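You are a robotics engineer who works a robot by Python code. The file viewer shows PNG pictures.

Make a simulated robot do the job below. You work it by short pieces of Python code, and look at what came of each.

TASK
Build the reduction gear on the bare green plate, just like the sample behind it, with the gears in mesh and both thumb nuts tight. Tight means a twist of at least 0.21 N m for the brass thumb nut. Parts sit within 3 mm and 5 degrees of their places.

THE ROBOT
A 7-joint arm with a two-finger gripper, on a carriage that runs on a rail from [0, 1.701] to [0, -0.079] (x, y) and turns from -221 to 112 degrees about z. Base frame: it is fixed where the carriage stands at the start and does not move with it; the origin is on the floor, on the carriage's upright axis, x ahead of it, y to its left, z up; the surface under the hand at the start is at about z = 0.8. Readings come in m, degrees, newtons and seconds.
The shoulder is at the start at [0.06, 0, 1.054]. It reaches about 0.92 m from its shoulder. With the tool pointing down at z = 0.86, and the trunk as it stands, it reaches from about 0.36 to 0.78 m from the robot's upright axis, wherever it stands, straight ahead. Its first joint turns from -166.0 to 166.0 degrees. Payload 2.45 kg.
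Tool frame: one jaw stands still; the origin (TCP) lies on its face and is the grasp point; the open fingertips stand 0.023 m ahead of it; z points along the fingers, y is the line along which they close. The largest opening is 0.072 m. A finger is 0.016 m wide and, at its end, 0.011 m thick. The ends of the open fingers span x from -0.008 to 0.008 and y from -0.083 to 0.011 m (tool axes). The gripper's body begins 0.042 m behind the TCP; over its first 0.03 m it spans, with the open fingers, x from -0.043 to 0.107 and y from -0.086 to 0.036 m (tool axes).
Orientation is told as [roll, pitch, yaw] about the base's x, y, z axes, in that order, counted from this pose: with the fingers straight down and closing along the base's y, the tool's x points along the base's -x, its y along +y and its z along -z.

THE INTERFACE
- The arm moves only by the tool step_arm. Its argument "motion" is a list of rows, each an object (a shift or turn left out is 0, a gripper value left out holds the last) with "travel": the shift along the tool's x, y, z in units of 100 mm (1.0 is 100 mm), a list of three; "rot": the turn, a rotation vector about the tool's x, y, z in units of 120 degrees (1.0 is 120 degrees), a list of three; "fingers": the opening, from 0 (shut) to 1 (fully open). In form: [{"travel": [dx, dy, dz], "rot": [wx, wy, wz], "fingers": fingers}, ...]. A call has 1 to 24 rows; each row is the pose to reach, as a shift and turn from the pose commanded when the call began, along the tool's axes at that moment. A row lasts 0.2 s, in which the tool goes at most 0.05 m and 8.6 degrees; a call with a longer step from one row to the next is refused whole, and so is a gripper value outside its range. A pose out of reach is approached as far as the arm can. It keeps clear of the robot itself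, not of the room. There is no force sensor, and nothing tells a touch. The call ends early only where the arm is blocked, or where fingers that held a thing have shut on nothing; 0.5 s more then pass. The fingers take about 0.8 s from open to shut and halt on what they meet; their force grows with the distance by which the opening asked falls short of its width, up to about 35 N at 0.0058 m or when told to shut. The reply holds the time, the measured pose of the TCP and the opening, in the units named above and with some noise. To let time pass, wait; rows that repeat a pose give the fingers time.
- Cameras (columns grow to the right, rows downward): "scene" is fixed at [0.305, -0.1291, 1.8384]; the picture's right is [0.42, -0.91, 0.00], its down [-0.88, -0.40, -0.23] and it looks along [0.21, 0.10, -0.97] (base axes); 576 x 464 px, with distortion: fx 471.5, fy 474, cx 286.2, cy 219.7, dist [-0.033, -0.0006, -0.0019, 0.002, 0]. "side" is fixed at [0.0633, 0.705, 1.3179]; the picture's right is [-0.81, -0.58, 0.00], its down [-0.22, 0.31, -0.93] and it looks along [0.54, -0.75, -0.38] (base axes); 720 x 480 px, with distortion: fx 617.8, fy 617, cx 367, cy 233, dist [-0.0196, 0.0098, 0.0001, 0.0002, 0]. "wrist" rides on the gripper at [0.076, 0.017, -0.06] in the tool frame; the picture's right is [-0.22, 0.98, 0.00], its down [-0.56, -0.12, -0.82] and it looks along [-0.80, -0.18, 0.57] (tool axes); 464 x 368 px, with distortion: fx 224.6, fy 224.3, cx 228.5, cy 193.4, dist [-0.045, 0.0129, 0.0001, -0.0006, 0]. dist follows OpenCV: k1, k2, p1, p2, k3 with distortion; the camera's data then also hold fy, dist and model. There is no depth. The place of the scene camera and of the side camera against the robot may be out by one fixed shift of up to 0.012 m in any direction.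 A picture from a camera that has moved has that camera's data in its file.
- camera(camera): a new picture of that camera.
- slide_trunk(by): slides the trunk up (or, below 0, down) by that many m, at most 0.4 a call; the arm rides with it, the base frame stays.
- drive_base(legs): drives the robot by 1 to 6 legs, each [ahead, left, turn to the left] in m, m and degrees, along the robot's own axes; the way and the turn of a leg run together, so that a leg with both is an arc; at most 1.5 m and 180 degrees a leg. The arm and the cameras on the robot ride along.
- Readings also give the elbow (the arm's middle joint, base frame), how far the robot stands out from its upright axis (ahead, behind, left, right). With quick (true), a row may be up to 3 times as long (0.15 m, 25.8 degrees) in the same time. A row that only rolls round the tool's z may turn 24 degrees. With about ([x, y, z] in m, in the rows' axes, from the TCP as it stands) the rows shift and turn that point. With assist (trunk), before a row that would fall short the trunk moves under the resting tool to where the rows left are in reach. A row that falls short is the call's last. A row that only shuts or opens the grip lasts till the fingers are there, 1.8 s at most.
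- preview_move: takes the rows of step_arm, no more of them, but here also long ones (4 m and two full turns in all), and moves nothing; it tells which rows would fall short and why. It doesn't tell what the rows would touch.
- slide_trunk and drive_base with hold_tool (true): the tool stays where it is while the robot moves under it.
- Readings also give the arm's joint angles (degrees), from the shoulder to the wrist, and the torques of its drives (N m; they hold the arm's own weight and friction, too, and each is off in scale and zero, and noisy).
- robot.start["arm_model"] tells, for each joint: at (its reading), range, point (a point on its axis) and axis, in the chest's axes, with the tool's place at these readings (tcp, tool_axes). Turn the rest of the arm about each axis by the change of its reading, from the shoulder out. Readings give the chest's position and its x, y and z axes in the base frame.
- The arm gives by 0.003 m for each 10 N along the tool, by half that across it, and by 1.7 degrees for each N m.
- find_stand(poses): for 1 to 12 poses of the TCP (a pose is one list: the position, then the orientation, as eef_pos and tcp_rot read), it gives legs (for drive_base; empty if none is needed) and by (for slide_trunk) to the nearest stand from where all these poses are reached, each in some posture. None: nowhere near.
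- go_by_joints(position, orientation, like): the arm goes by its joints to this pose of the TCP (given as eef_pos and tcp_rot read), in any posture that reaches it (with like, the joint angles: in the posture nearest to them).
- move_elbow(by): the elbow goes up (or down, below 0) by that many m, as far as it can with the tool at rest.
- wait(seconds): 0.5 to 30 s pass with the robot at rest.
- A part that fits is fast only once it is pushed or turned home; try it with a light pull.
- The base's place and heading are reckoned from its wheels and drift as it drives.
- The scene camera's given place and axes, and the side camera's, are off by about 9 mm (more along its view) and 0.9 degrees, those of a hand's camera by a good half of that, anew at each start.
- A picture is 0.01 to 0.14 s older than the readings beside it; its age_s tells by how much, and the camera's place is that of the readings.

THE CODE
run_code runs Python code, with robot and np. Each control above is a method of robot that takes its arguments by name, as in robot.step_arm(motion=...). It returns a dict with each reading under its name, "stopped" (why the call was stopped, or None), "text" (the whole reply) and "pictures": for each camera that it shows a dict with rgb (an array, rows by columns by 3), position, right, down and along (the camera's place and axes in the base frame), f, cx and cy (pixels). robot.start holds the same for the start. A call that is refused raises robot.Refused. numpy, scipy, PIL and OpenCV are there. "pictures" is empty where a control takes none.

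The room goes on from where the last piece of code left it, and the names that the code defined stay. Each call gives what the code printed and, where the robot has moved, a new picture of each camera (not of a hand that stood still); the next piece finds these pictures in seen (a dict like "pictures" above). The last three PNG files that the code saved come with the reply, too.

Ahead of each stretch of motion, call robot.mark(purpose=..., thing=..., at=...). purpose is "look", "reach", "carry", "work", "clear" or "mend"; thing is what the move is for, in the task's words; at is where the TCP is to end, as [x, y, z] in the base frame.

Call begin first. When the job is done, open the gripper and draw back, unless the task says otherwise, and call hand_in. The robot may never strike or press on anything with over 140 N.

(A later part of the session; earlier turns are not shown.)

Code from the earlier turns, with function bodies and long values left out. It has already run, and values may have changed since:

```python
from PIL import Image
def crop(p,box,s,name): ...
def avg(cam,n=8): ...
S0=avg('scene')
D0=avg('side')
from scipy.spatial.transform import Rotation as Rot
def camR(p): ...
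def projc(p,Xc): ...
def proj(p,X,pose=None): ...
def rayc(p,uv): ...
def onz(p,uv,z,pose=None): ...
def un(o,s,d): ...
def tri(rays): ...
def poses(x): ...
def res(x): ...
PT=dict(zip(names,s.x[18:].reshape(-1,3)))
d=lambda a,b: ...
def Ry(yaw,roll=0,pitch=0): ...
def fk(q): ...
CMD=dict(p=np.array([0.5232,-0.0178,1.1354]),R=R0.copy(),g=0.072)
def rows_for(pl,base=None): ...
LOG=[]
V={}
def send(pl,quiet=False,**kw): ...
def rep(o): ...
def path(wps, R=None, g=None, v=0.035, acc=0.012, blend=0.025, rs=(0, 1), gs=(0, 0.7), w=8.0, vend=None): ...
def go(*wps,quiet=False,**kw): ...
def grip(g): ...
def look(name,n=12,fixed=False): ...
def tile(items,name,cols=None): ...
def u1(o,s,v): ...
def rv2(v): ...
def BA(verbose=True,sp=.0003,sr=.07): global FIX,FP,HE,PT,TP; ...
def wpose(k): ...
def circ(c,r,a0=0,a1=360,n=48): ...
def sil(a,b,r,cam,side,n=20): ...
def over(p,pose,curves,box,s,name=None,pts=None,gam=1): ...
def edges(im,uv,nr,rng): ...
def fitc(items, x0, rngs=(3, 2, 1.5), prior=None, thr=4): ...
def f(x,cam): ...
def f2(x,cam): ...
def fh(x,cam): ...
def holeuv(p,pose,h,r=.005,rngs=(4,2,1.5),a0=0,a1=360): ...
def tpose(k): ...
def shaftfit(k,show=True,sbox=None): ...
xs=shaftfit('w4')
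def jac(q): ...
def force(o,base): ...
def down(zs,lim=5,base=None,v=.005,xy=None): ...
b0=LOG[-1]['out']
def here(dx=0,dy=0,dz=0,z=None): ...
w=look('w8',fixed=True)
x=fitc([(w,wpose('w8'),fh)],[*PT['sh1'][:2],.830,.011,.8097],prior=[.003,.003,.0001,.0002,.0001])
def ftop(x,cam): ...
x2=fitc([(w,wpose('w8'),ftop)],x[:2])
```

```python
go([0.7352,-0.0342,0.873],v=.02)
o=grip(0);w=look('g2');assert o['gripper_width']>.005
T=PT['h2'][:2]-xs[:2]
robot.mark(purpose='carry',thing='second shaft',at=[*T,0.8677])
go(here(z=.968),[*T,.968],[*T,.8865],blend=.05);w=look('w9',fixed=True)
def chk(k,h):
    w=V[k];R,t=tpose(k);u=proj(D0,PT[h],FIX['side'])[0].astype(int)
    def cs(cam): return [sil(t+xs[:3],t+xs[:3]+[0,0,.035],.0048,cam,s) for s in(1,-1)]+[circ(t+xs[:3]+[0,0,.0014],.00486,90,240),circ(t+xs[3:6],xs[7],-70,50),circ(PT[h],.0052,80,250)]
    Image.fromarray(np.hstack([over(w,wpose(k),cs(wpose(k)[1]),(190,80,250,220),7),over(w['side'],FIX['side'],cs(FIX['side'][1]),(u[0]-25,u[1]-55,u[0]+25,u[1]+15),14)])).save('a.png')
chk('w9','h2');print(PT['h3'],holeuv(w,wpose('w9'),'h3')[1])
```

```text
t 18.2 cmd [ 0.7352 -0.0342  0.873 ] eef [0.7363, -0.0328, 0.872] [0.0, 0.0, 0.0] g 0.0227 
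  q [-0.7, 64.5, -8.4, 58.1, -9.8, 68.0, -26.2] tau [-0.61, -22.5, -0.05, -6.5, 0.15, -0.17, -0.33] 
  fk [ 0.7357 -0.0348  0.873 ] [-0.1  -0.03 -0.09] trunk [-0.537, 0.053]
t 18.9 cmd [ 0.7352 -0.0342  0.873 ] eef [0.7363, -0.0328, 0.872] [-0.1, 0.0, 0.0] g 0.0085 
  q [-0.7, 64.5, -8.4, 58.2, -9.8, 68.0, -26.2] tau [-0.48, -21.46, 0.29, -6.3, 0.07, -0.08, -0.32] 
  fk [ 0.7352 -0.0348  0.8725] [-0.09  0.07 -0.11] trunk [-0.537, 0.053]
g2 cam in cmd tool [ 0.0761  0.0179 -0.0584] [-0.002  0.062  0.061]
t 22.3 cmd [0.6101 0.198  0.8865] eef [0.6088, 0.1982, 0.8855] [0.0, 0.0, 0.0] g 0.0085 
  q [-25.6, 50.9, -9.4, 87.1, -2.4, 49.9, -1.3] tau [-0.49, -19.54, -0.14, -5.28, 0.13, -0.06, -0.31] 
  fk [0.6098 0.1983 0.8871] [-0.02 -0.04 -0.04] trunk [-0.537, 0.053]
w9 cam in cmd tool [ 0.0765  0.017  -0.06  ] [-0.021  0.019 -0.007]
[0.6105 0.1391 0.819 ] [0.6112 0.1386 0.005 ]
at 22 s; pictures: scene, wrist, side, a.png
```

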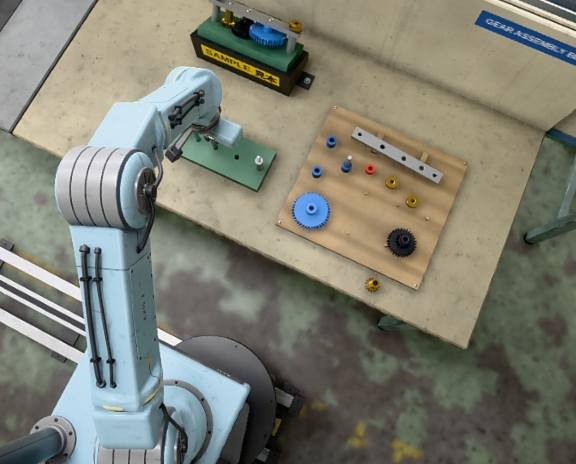

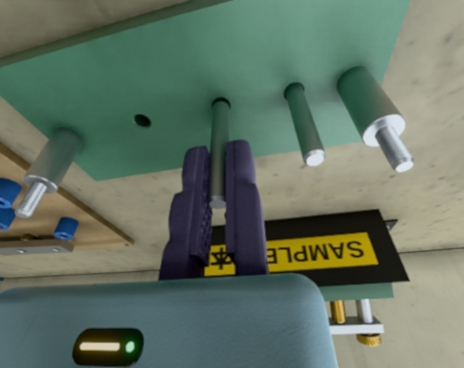

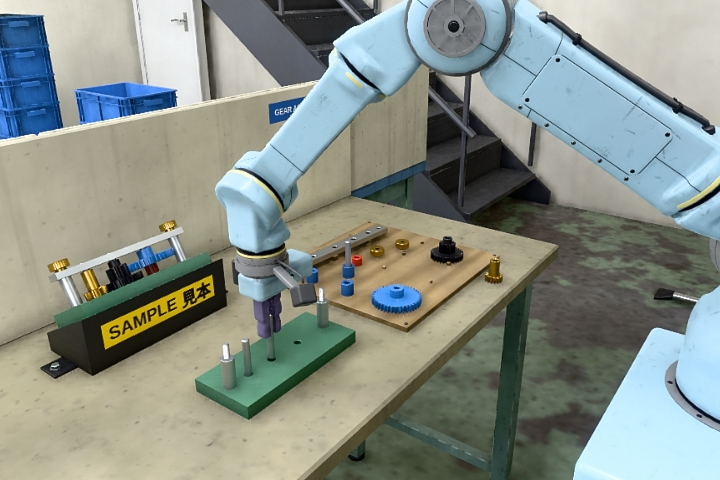

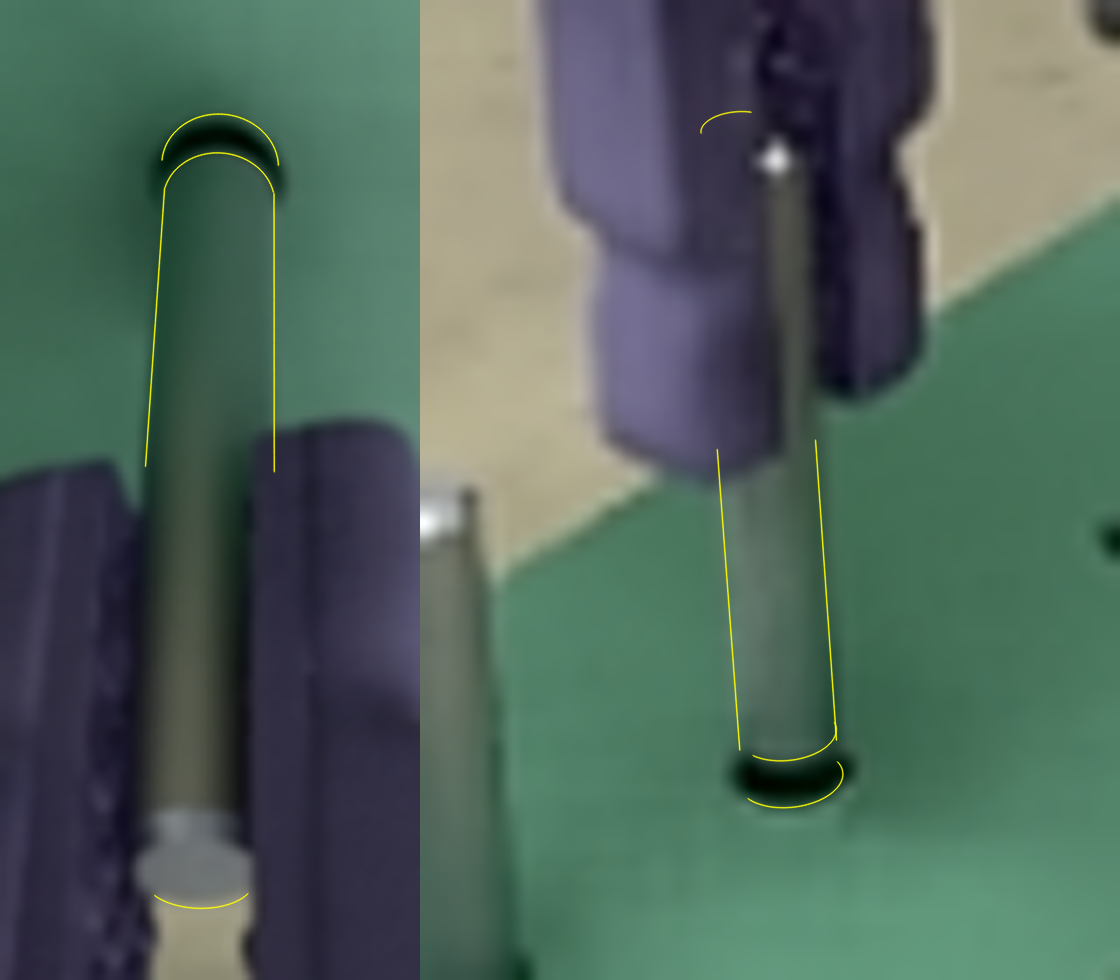

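```python
b0=LOG[-1]['out']
o=go(here(.0003,-.0003,z=.883),here(.0003,-.0003,z=.8655),v=.005,quiet=True);F=force(o,b0);zz=fk(o['joint angles'])[0][2]+1.054;print(F,zz)
w=look('w10')
dif=np.abs(w['rgb'][190:215,208:228].astype(float)-V['w9']['rgb'][190:215,208:228]).mean();print(dif)
assert zz<.8688 and F[2]<9
robot.mark(purpose='clear',thing='second shaft',at=here(z=.92).tolist())
send([(here(z=.867),CMD['R'],None),(here(z=.867),CMD['R'],.022)],quiet=True)
robot.mark(purpose='reach',thing='third shaft',at=[0.696,-0.089,0.873])
go(here(dy=.0012,z=.875),here(dy=.0012,z=.94),[0.696,-0.088,0.95],[0.696,-0.088,0.915],blend=.035);w=look('w11',fixed=True)
x=fitc([(w,wpose('w11'),fh)],[*PT['sh2'][:2],.830,.011,.8097],prior=[.003,.003,.0001,.0002,.0001]);print(x,fitc.sd*1000,fitc.rms)
x2=fitc([(w,wpose('w11'),ftop)],x[:2]);print(x2)
over(w,wpose('w11'),fh(x,None)+ftop(x2,wpose('w11')[1]),(0,0,300,220),4,'a.png');crop(w['side'],(205,305,305,395),8,'c.png')
```

```text
[-1.0208 -0.0978  4.327 ] 0.8683721166960423
w10 cam in cmd tool [ 0.0753  0.0178 -0.0618] [-0.08  -0.088  0.057]
3.9073333333333333
t 27.6 cmd [ 0.696 -0.088  0.915] eef [0.6964, -0.0883, 0.9152] [0.0, 0.0, 0.0] g 0.0223 
  q [3.8, 55.6, -8.0, 69.9, -9.5, 64.5, -30.5] tau [-0.76, -20.59, -0.12, -5.8, 0.09, -0.17, -0.28] 
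  fk [ 0.6963 -0.0882  0.9157] [-0.03  0.02  0.04] trunk [-0.537, 0.053]
w11 cam in cmd tool [ 0.0761  0.0176 -0.059 ] [-0.02   0.107  0.009]
[ 0.6955 -0.0941  0.8299  0.011   0.8098] [0.1056 0.0454 0.1737 0.0579 0.1558] 0.20738630267836325
[ 0.6955 -0.0942]
at 28 s; pictures: scene, wrist, side, a.png, c.png
```

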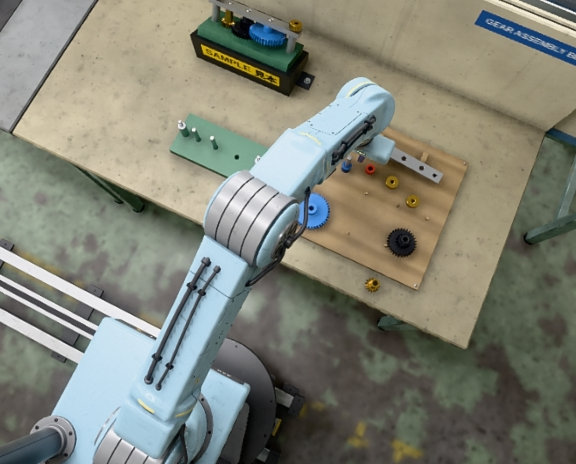

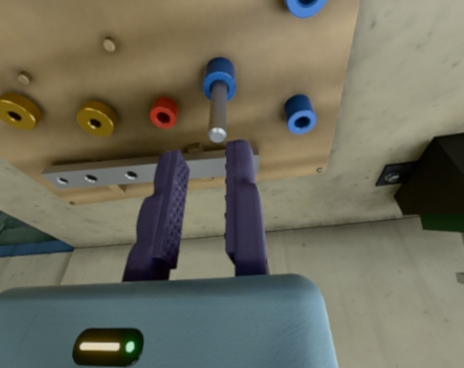

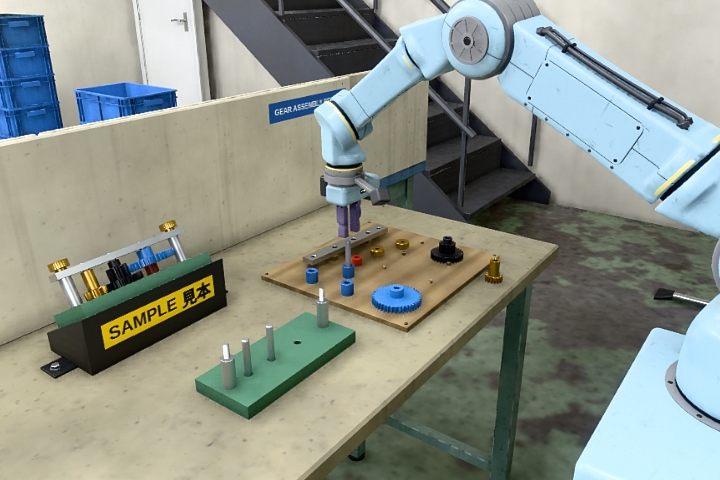

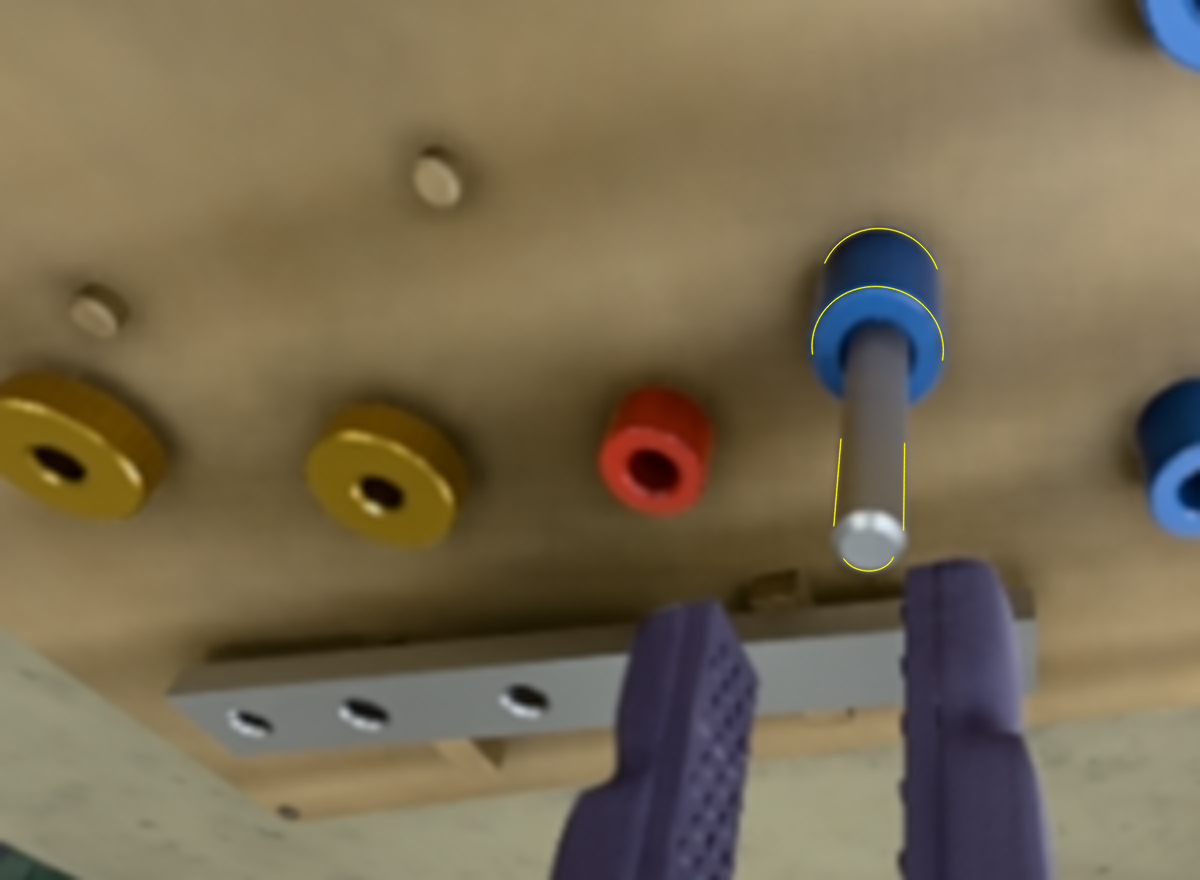

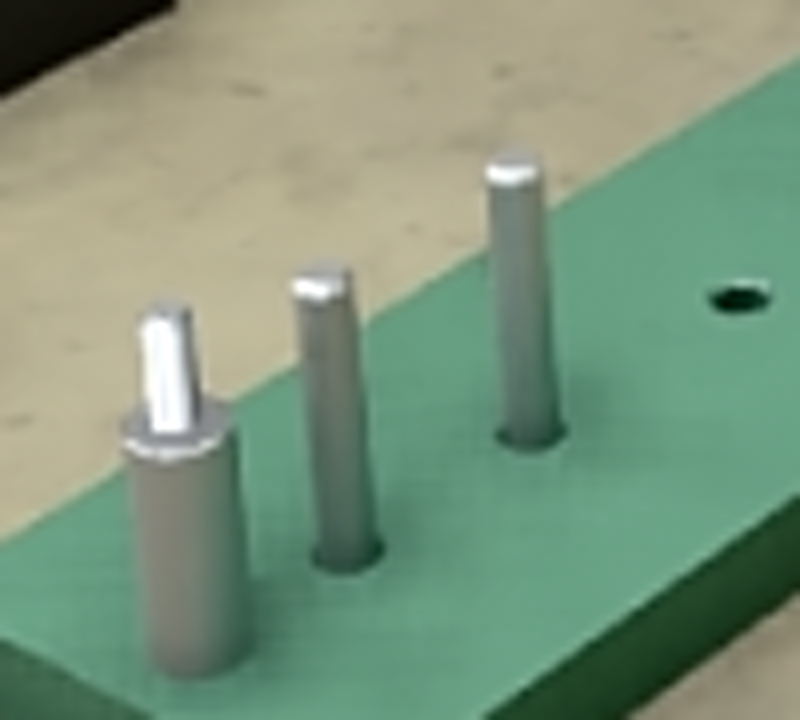

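```python
go([0.6952,-0.0890,0.873],v=.02)
o=grip(0);w=look('g3');assert o['gripper_width']>.005
T=PT['h3'][:2]-xs[:2]+[.0002,-.0001]
robot.mark(purpose='carry',thing='third shaft',at=[*T,0.8677])
go(here(z=.972),[*T,.972],[*T,.8865],blend=.04);w=look('w12',fixed=True)
chk('w12','h3')
# spacer measurement from views already taken
def fsp(x,cam): return [circ([x[0],x[1],x[2]],x[3],-110,70),circ([x[0],x[1],x[2]],x[4]),circ([x[0],x[1],x[5]],x[3],100,200,20)]
ks=('w2','w3','w11','g3')
xp=fitc([(V[k],wpose(k),fsp) for k in ks],[*PT['sp'],.0095,.0052,.8097]);print(xp,fitc.sd*1e3,fitc.rms)
def showfit(ks,fn,x,c,h=25,s=7,name='b.png',pts=None,gam=1):
    ims=[]
    for i,k in enumerate(ks):
        p={'scene':S0,'side':D0}.get(k) or V[k]
        u=proj(p,c,wpose(k))[0].astype(int);u=np.clip(u,h,np.array(p['rgb'].shape[1::-1])-h)
        ims.append(over(p,wpose(k),fn(x,wpose(k)[1]),(u[0]-h,u[1]-h,u[0]+h,u[1]+h),s,pts=None if pts is None else pts[i],gam=gam))
    Image.fromarray(np.hstack(ims)).save(name)
showfit(ks,fsp,xp,xp[:3],pts=fitc.pts)
```

```text
t 28.7 cmd [ 0.6952 -0.089   0.873 ] eef [0.6958, -0.0891, 0.8726] [0.0, 0.0, 0.0] g 0.0223 
  q [4.1, 59.1, -7.4, 70.5, -7.8, 59.6, -29.1] tau [-0.47, -20.61, 0.06, -6.27, 0.02, -0.13, -0.3] 
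  fk [ 0.6958 -0.0882  0.8732] [0.01 0.07 0.02] trunk [-0.537, 0.053]
t 29.5 cmd [ 0.6952 -0.089   0.873 ] eef [0.6958, -0.0895, 0.8726] [-0.1, 0.0, 0.0] g 0.0084 
  q [4.1, 59.1, -7.5, 70.4, -7.8, 59.5, -29.1] tau [-1.71, -20.58, 0.22, -5.83, 0.18, -0.07, -0.34] 
  fk [ 0.6965 -0.0892  0.8737] [-0.13 -0.09  0.03] trunk [-0.537, 0.053]
g3 cam in cmd tool [ 0.0753  0.0165 -0.0585] [0.008 0.055 0.027]
t 32.7 cmd [0.6105 0.1436 0.8865] eef [0.6118, 0.1434, 0.8866] [0.0, 0.0, -0.1] g 0.0084 
  q [-20.1, 49.3, -8.6, 90.8, -2.3, 47.4, -5.5] tau [-0.22, -18.59, 0.18, -5.48, 0.07, -0.03, -0.35] 
  fk [0.6111 0.1442 0.887 ] [ 0.03  0.08 -0.09] trunk [-0.537, 0.053]
w12 cam in cmd tool [ 0.0749  0.0172 -0.0595] [-0.119  0.109  0.102]
[ 0.7131 -0.1439  0.8248  0.0101  0.0049  0.8115] [0.1012 0.0804 0.1158 0.0482 0.0385 0.1559] 0.4825853566494274
at 33 s; pictures: scene, wrist, side, a.png, b.png
```

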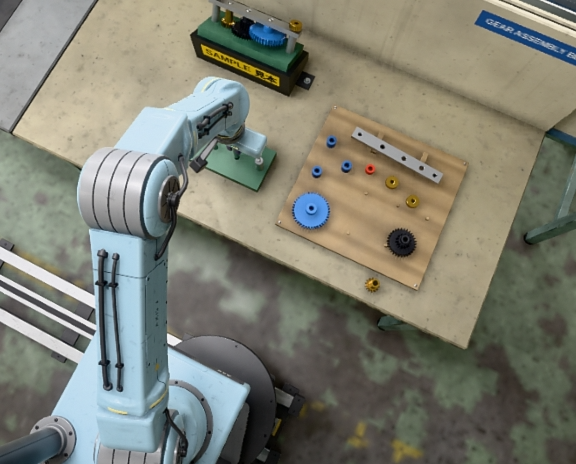

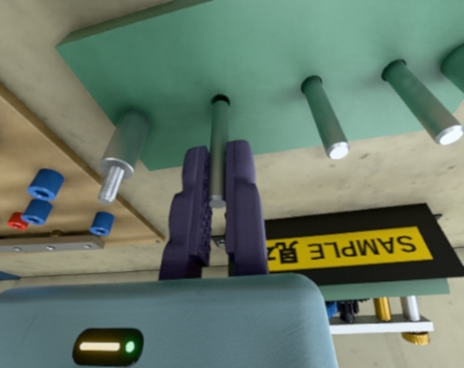

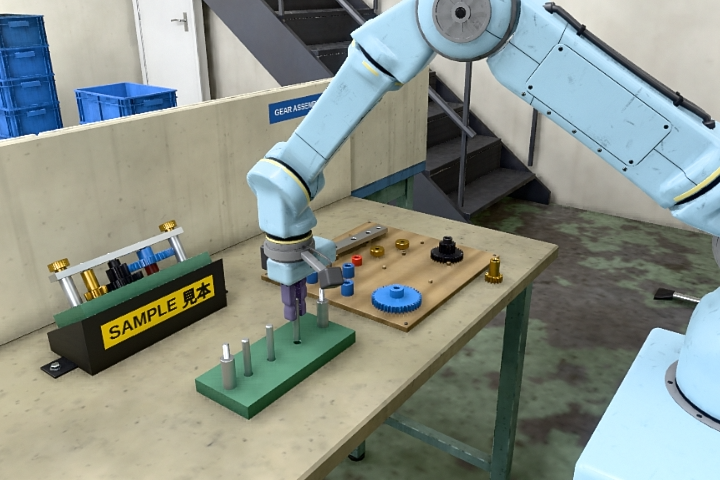

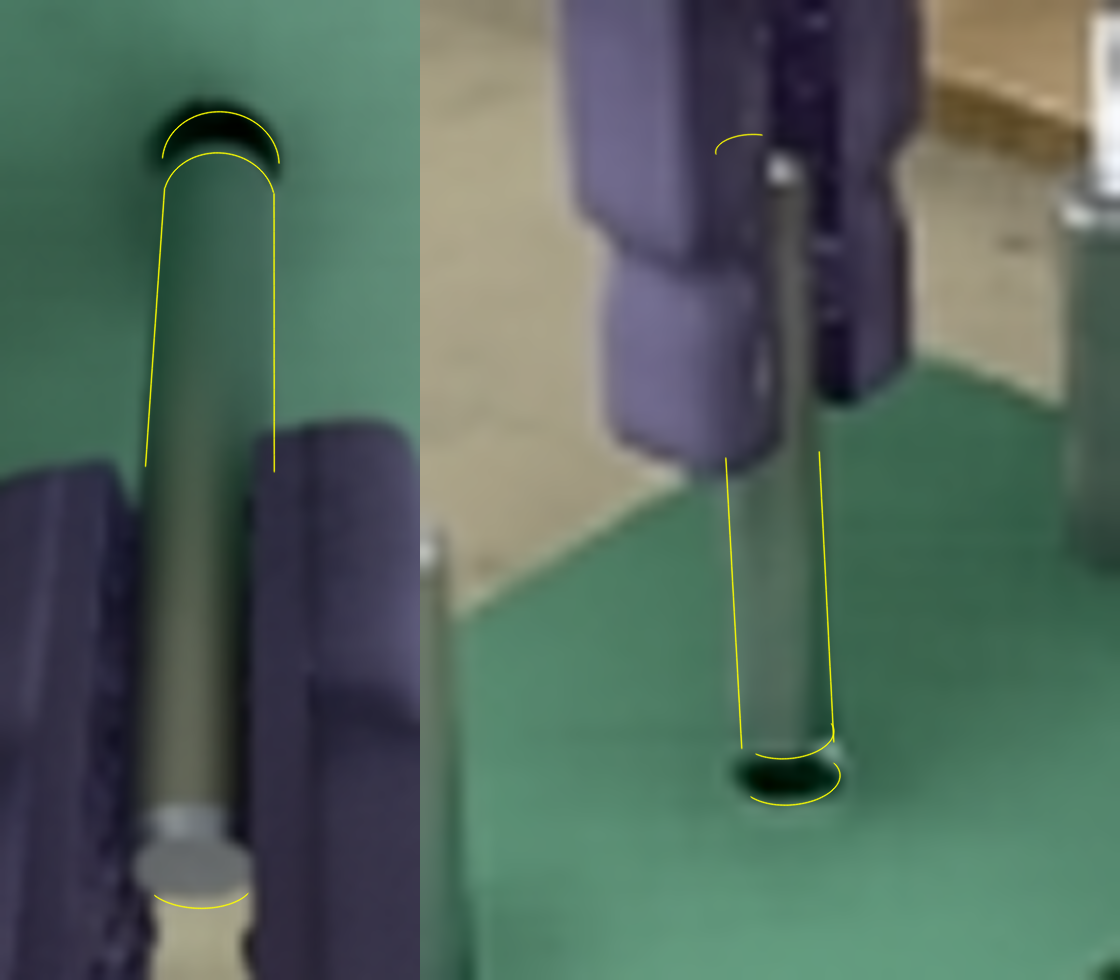

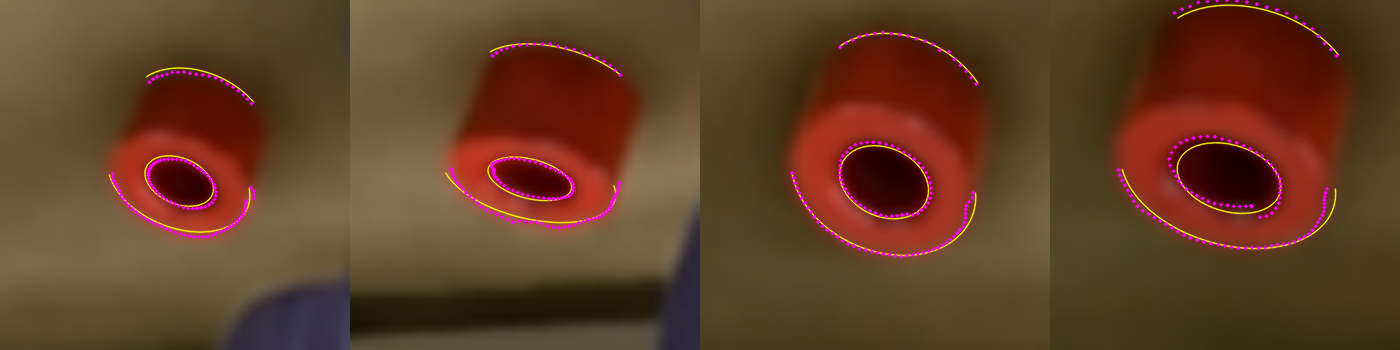

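```python
b0=LOG[-1]['out']
o=go(here(-.0006,-.0002,z=.8835),here(-.0006,-.0002,z=.866),v=.005,quiet=True);F=force(o,b0);zz=fk(o['joint angles'])[0][2]+1.054;print(F,zz)
w=look('w13')
assert zz<.8692 and F[2]<9
robot.mark(purpose='clear',thing='third shaft',at=here(z=.92).tolist())
send([(here(z=.8675),CMD['R'],None),(here(z=.8675),CMD['R'],.029)],quiet=True)
robot.mark(purpose='reach',thing='red spacer',at=[0.713,-0.1333,0.8365])
go(here(dy=.0012,z=.875),here(dy=.0012,z=.94),[0.713,-0.132,0.94],[0.713,-0.132,0.862],blend=.04);w=look('w14',fixed=True)
x=fitc([(w,wpose('w14'),fsp)],xp,prior=[.003,.003,.0001,.001,.001,.002]);print(x,fitc.sd*1000,fitc.rms)
over(w,wpose('w14'),fsp(x,None),(0,0,300,220),4,'a.png');crop(w['side'],(205,280,345,395),8,'c.png')
```

```text
[ 4.264  -0.3995  1.9364] 0.8679792553583364
w13 cam in cmd tool [ 0.0751  0.0162 -0.0585] [ 0.025 -0.281  0.006]
t 37.9 cmd [ 0.713 -0.132  0.862] eef [0.7128, -0.1317, 0.8618] [-0.2, 0.1, 0.0] g 0.0295 
  q [8.1, 63.7, -7.2, 61.8, -9.9, 64.4, -33.1] tau [-0.3, -21.59, -0.24, -6.22, -0.03, -0.07, -0.29] 
  fk [ 0.7136 -0.1324  0.863 ] [-0.24  0.09 -0.06] trunk [-0.537, 0.053]
w14 cam in cmd tool [ 0.0739  0.0169 -0.0594] [0.163 0.293 0.089]
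[ 0.7121 -0.1447  0.8248  0.0126  0.0048  0.8195] [0.3829 0.2703 0.1    0.3544 0.3362 1.1066] 0.2479677285763985
at 38 s; pictures: scene, wrist, side, a.png, c.png
```

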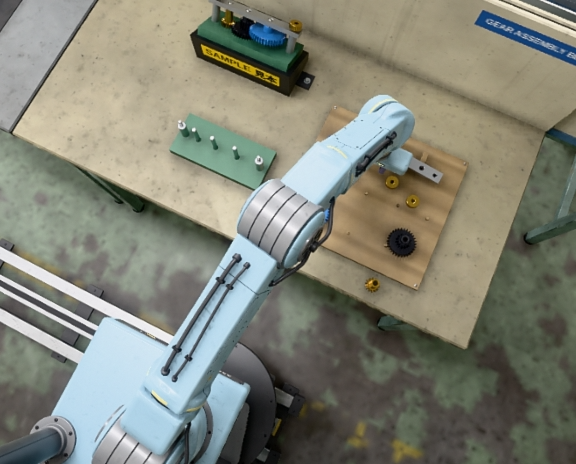

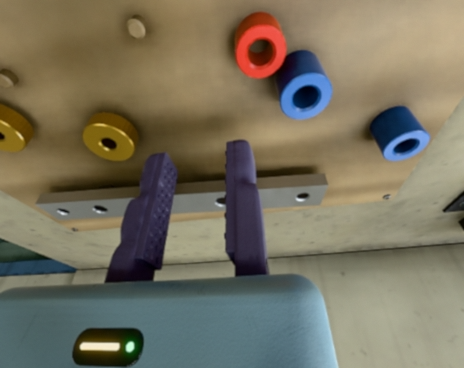

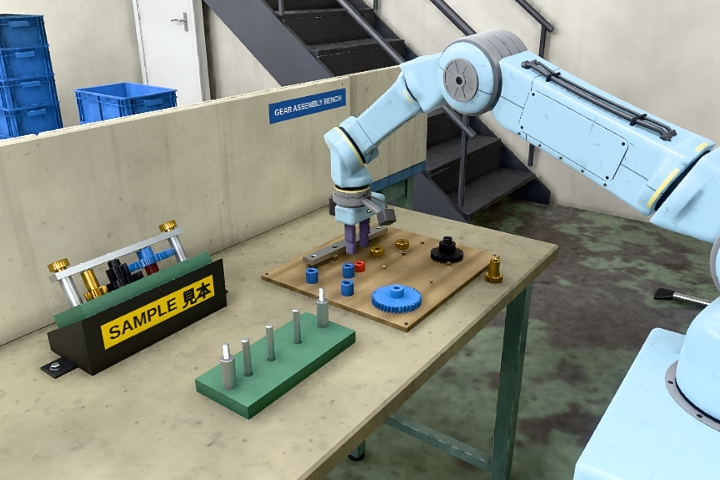

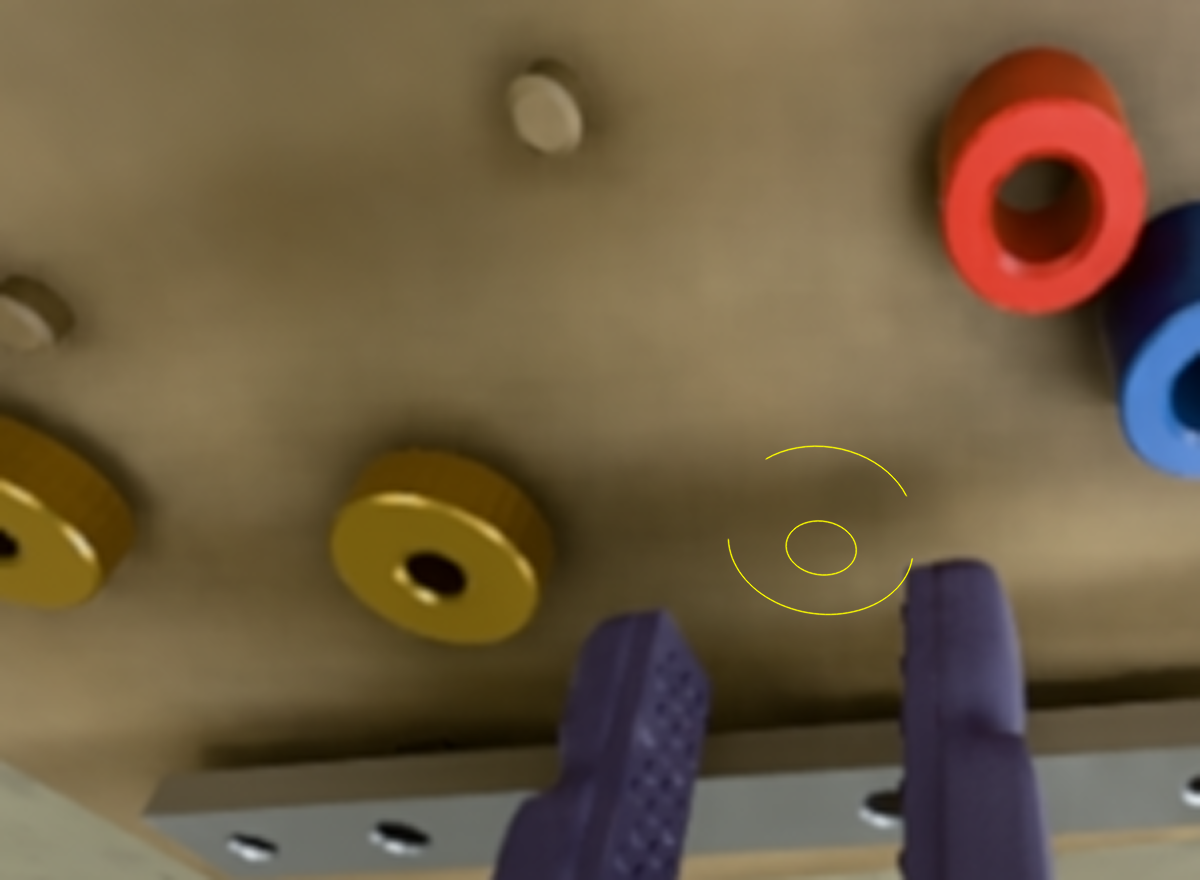

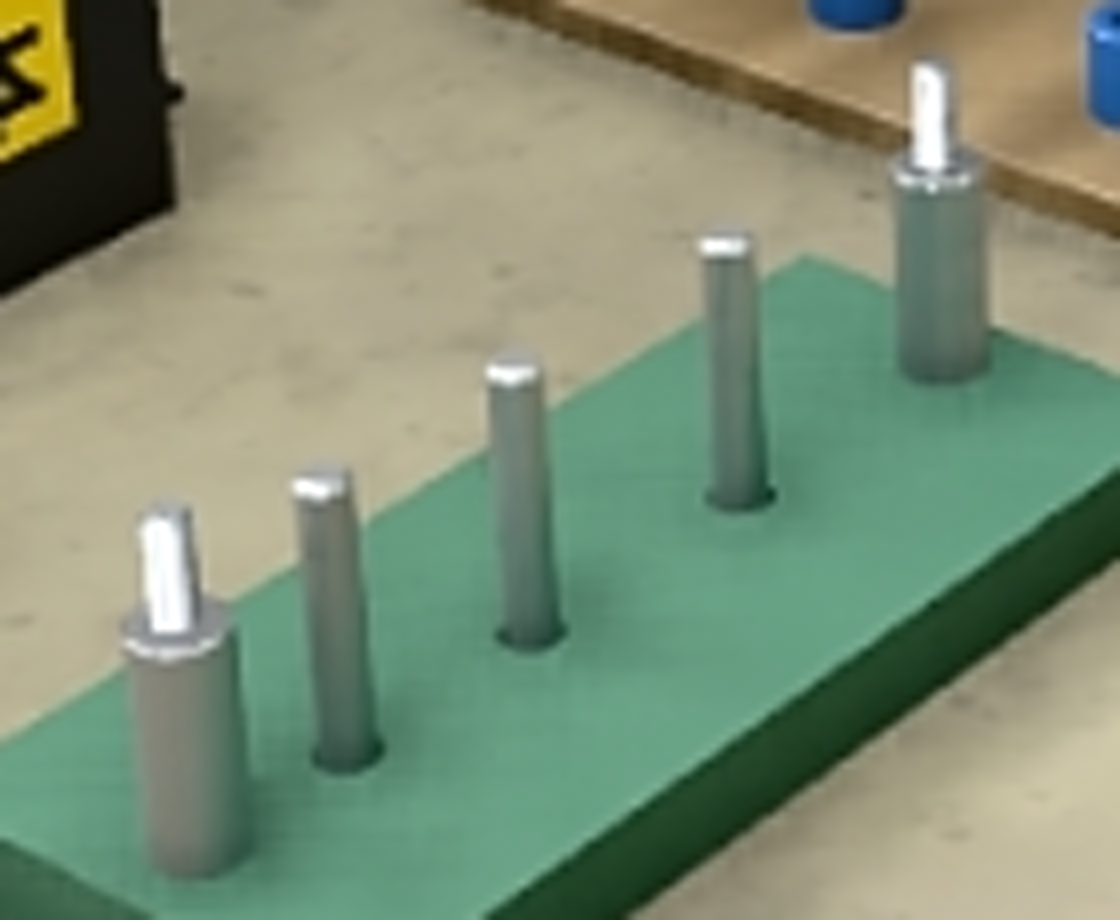

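```python
w=look('w15',fixed=True)
c=onz(w,u1((0,0),4,(1046,212)),.8248,wpose('w15'));print(c)
def fsp2(x,cam): return [circ([x[0],x[1],x[2]],x[3]),circ([x[0],x[1],x[2]],x[4])]
for k in('w14','w15'):
    xq=fitc([(V[k],wpose(k),fsp2)],[*c,.010,.0057],prior=[.003,.003,.00005,.001,.001]);print(xq,fitc.sd*1000,fitc.rms)
a=over(w,wpose('w15'),fsp2(xq,None)+[circ([.6958,-.0941,.83],.011)],(210,0,350,130),6,pts=fitc.pts[0])
b=over(w['side'],FIX['side'],fsp2(xq,None),(325,225,390,290),12)
Image.fromarray(np.hstack([a,b])).save('a.png')
tile([(D0,(290,215,520,325),3),(w['side'],(290,215,520,325),3)],'b.png')
tile([(V['w12'],(0,150,170,270),4),(V['w13'],(0,150,170,270),4)],'c.png')
```

```text
w15 cam in cmd tool [ 0.0739  0.0169 -0.0594] [0.163 0.293 0.089]
[ 0.6754 -0.1104  0.8248]
[ 0.6754 -0.1107  0.8248  0.0099  0.0051] [0.0413 0.0467 0.05   0.0406 0.0418] 0.6933177755973844
[ 0.6754 -0.1107  0.8248  0.0099  0.0051] [0.04   0.0427 0.05   0.0379 0.0387] 0.6778916266595949
at 38 s; pictures: a.png, b.png, c.png
```

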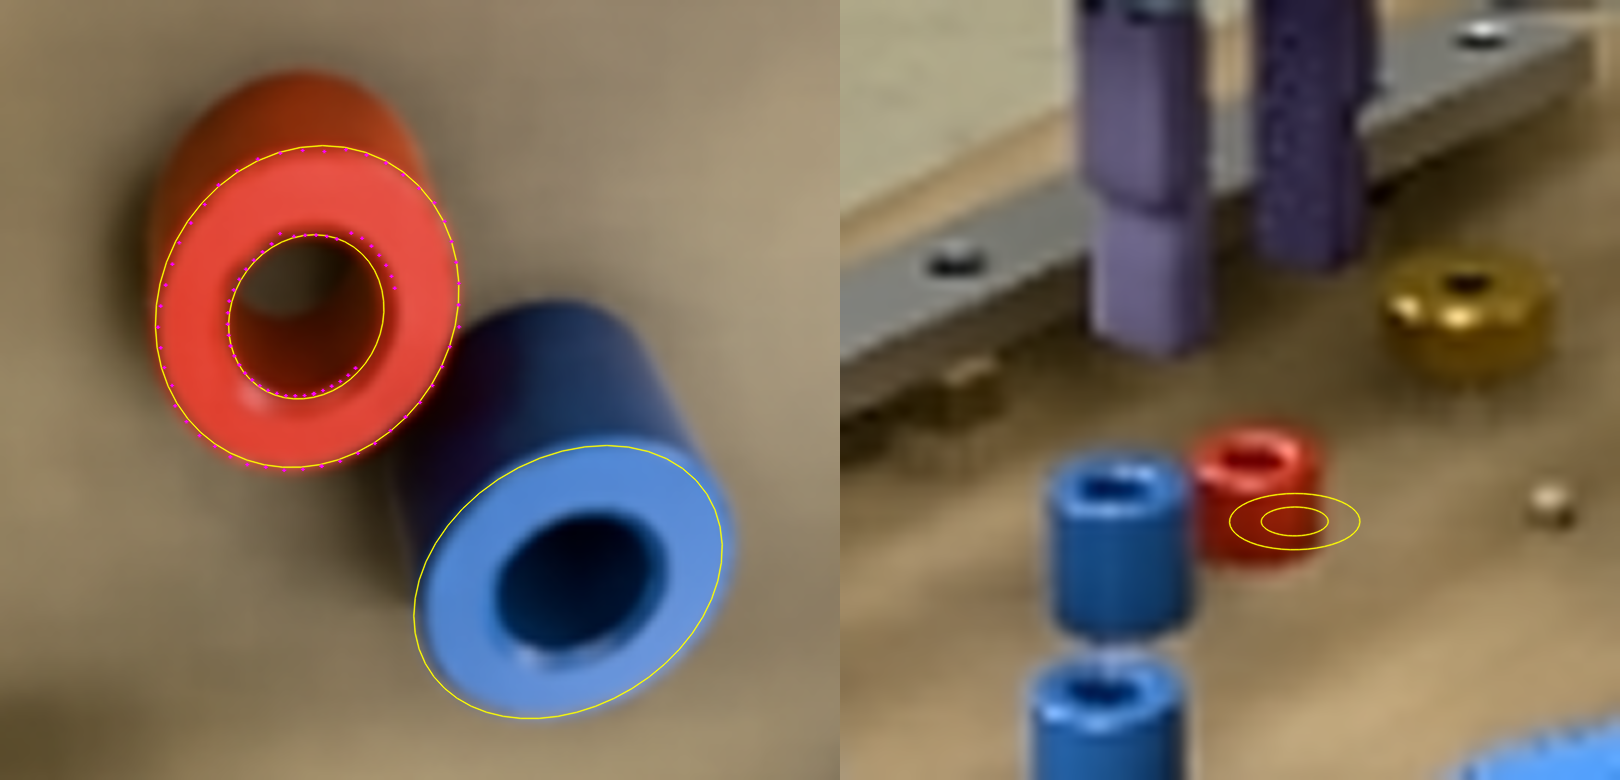

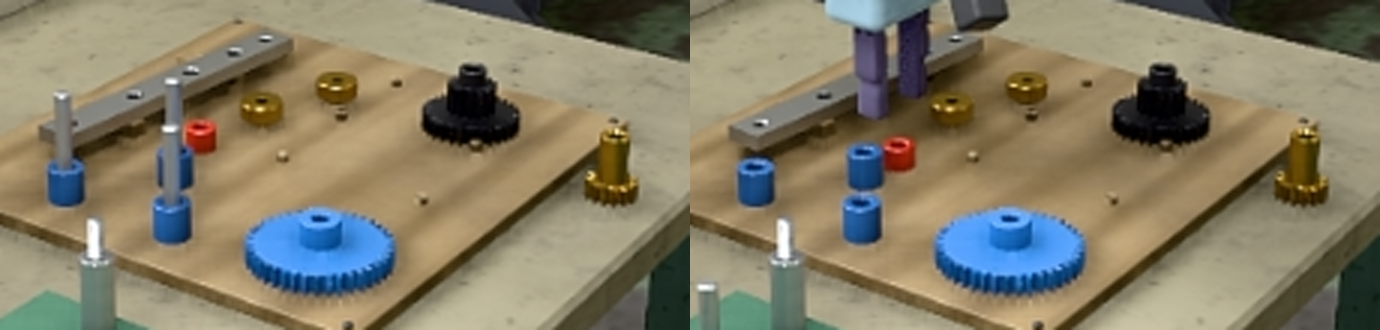

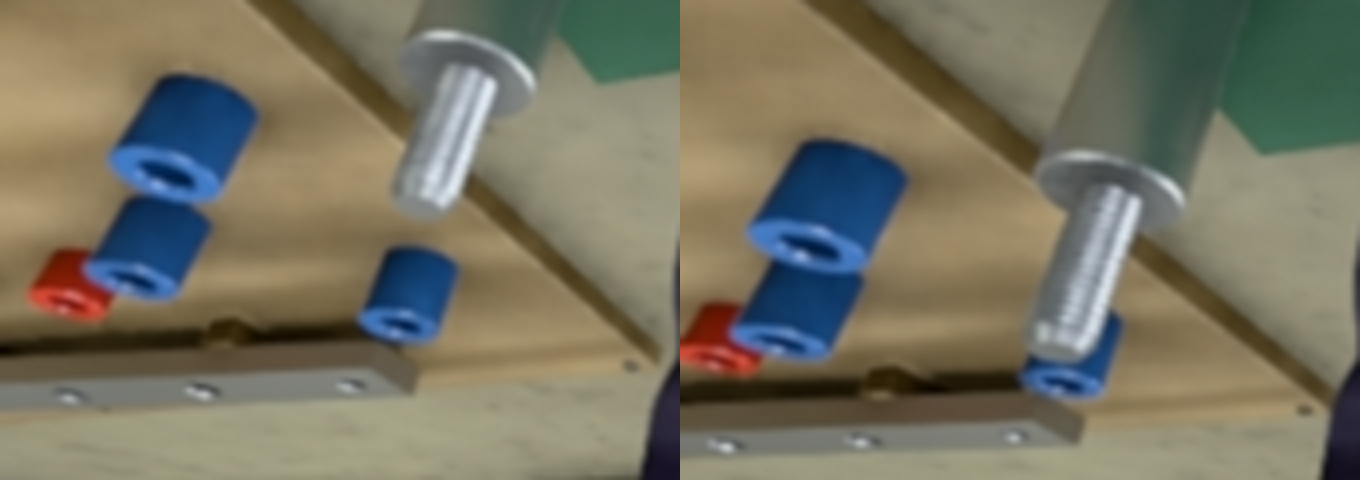

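```python
us=u1((325,225),12,(1254-840,459));print(us,onz(D0,us,.8248,FIX['side']),proj(D0,[.6958,-.0941,.83],FIX['side']),proj(D0,xp[:3],FIX['side']))
print(w['age_s'],w['side']['age_s'],w['scene']['age_s'])
ps=wpose('w15');X=tri([(ps[1],ps[0]@rayc(w,u1((0,0),4,(1046,207)))[0]),(FIX['side'][1],FIX['side'][0]@rayc(D0,us)[0])]);print(X,proj(D0,X,FIX['side']))
w=look('w16',fixed=True)
tile([(V['w14']['side'],(325,225,390,290),7),(V['w15']['side'],(325,225,390,290),7),(w['side'],(325,225,390,290),7)],'a.png')
tile([(w,(100,0,400,220),3),(w['scene'],(320,130,430,240),6)],'b.png')
```

```text
[359.0417 262.7917] [ 0.6937 -0.1249  0.8248] [[347.9505 265.7265]] [[356.8364 256.8241]]
0.037 0.105 0.062
[ 0.676  -0.1087  0.8336] [[361.4922 263.8953]]
w16 cam in cmd tool [ 0.0739  0.0169 -0.0594] [0.163 0.293 0.089]
at 38 s; pictures: a.png, b.png
```

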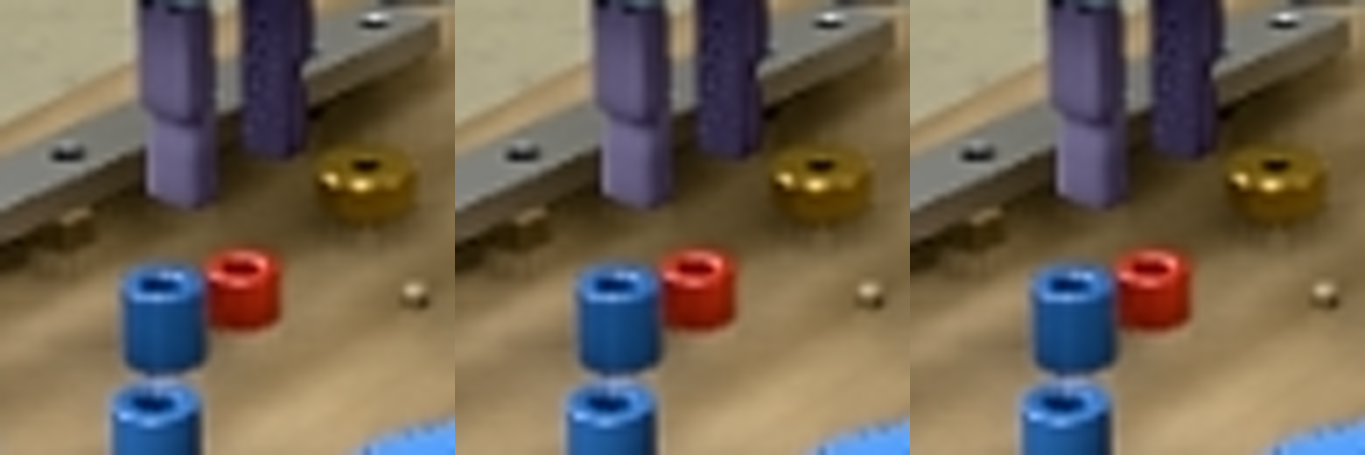

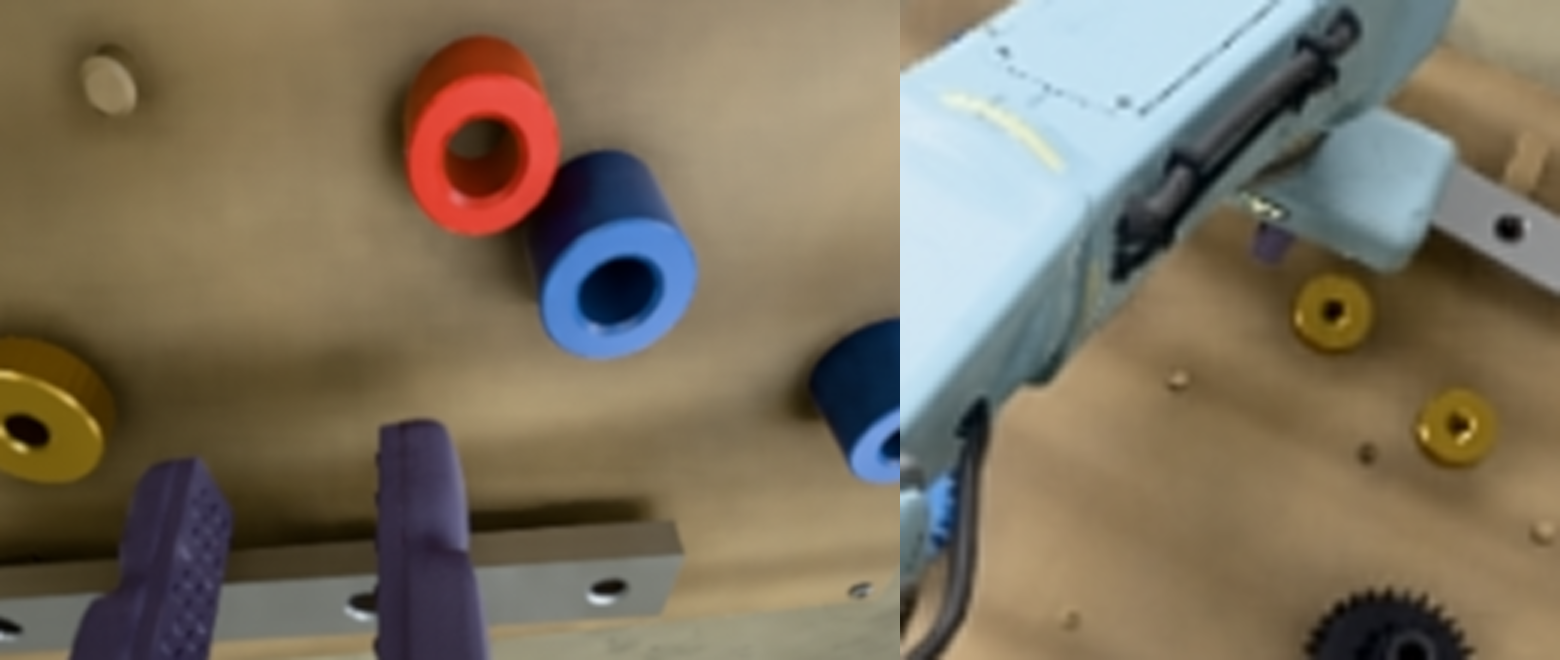

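```python
o=robot.wait(seconds=.6);LOG.append(dict(cmd=dict(CMD),out={k:v for k,v in o.items() if k!='pictures'}));rep(o)
w=look('w17',fixed=True)
tile([(w,(0,0,464,280),3)],'a.png')
tile([(w['side'],(310,225,430,320),7),(w['scene'],(300,130,430,240),6)],'b.png')
```

```text
t 38.5 cmd [ 0.713 -0.132  0.862] eef [0.7126, -0.1318, 0.862] [-0.2, 0.1, 0.0] g 0.0295 
  q [8.1, 63.7, -7.2, 61.8, -9.9, 64.4, -33.1] tau [-0.12, -21.33, 0.27, -6.09, 0.08, -0.1, -0.34] 
  fk [ 0.7136 -0.1324  0.863 ] [-0.24  0.09 -0.06] trunk [-0.537, 0.053]
w17 cam in cmd tool [ 0.0741  0.0169 -0.0596] [0.187 0.292 0.113]
at 39 s; pictures: scene, wrist, side, a.png, b.png
```

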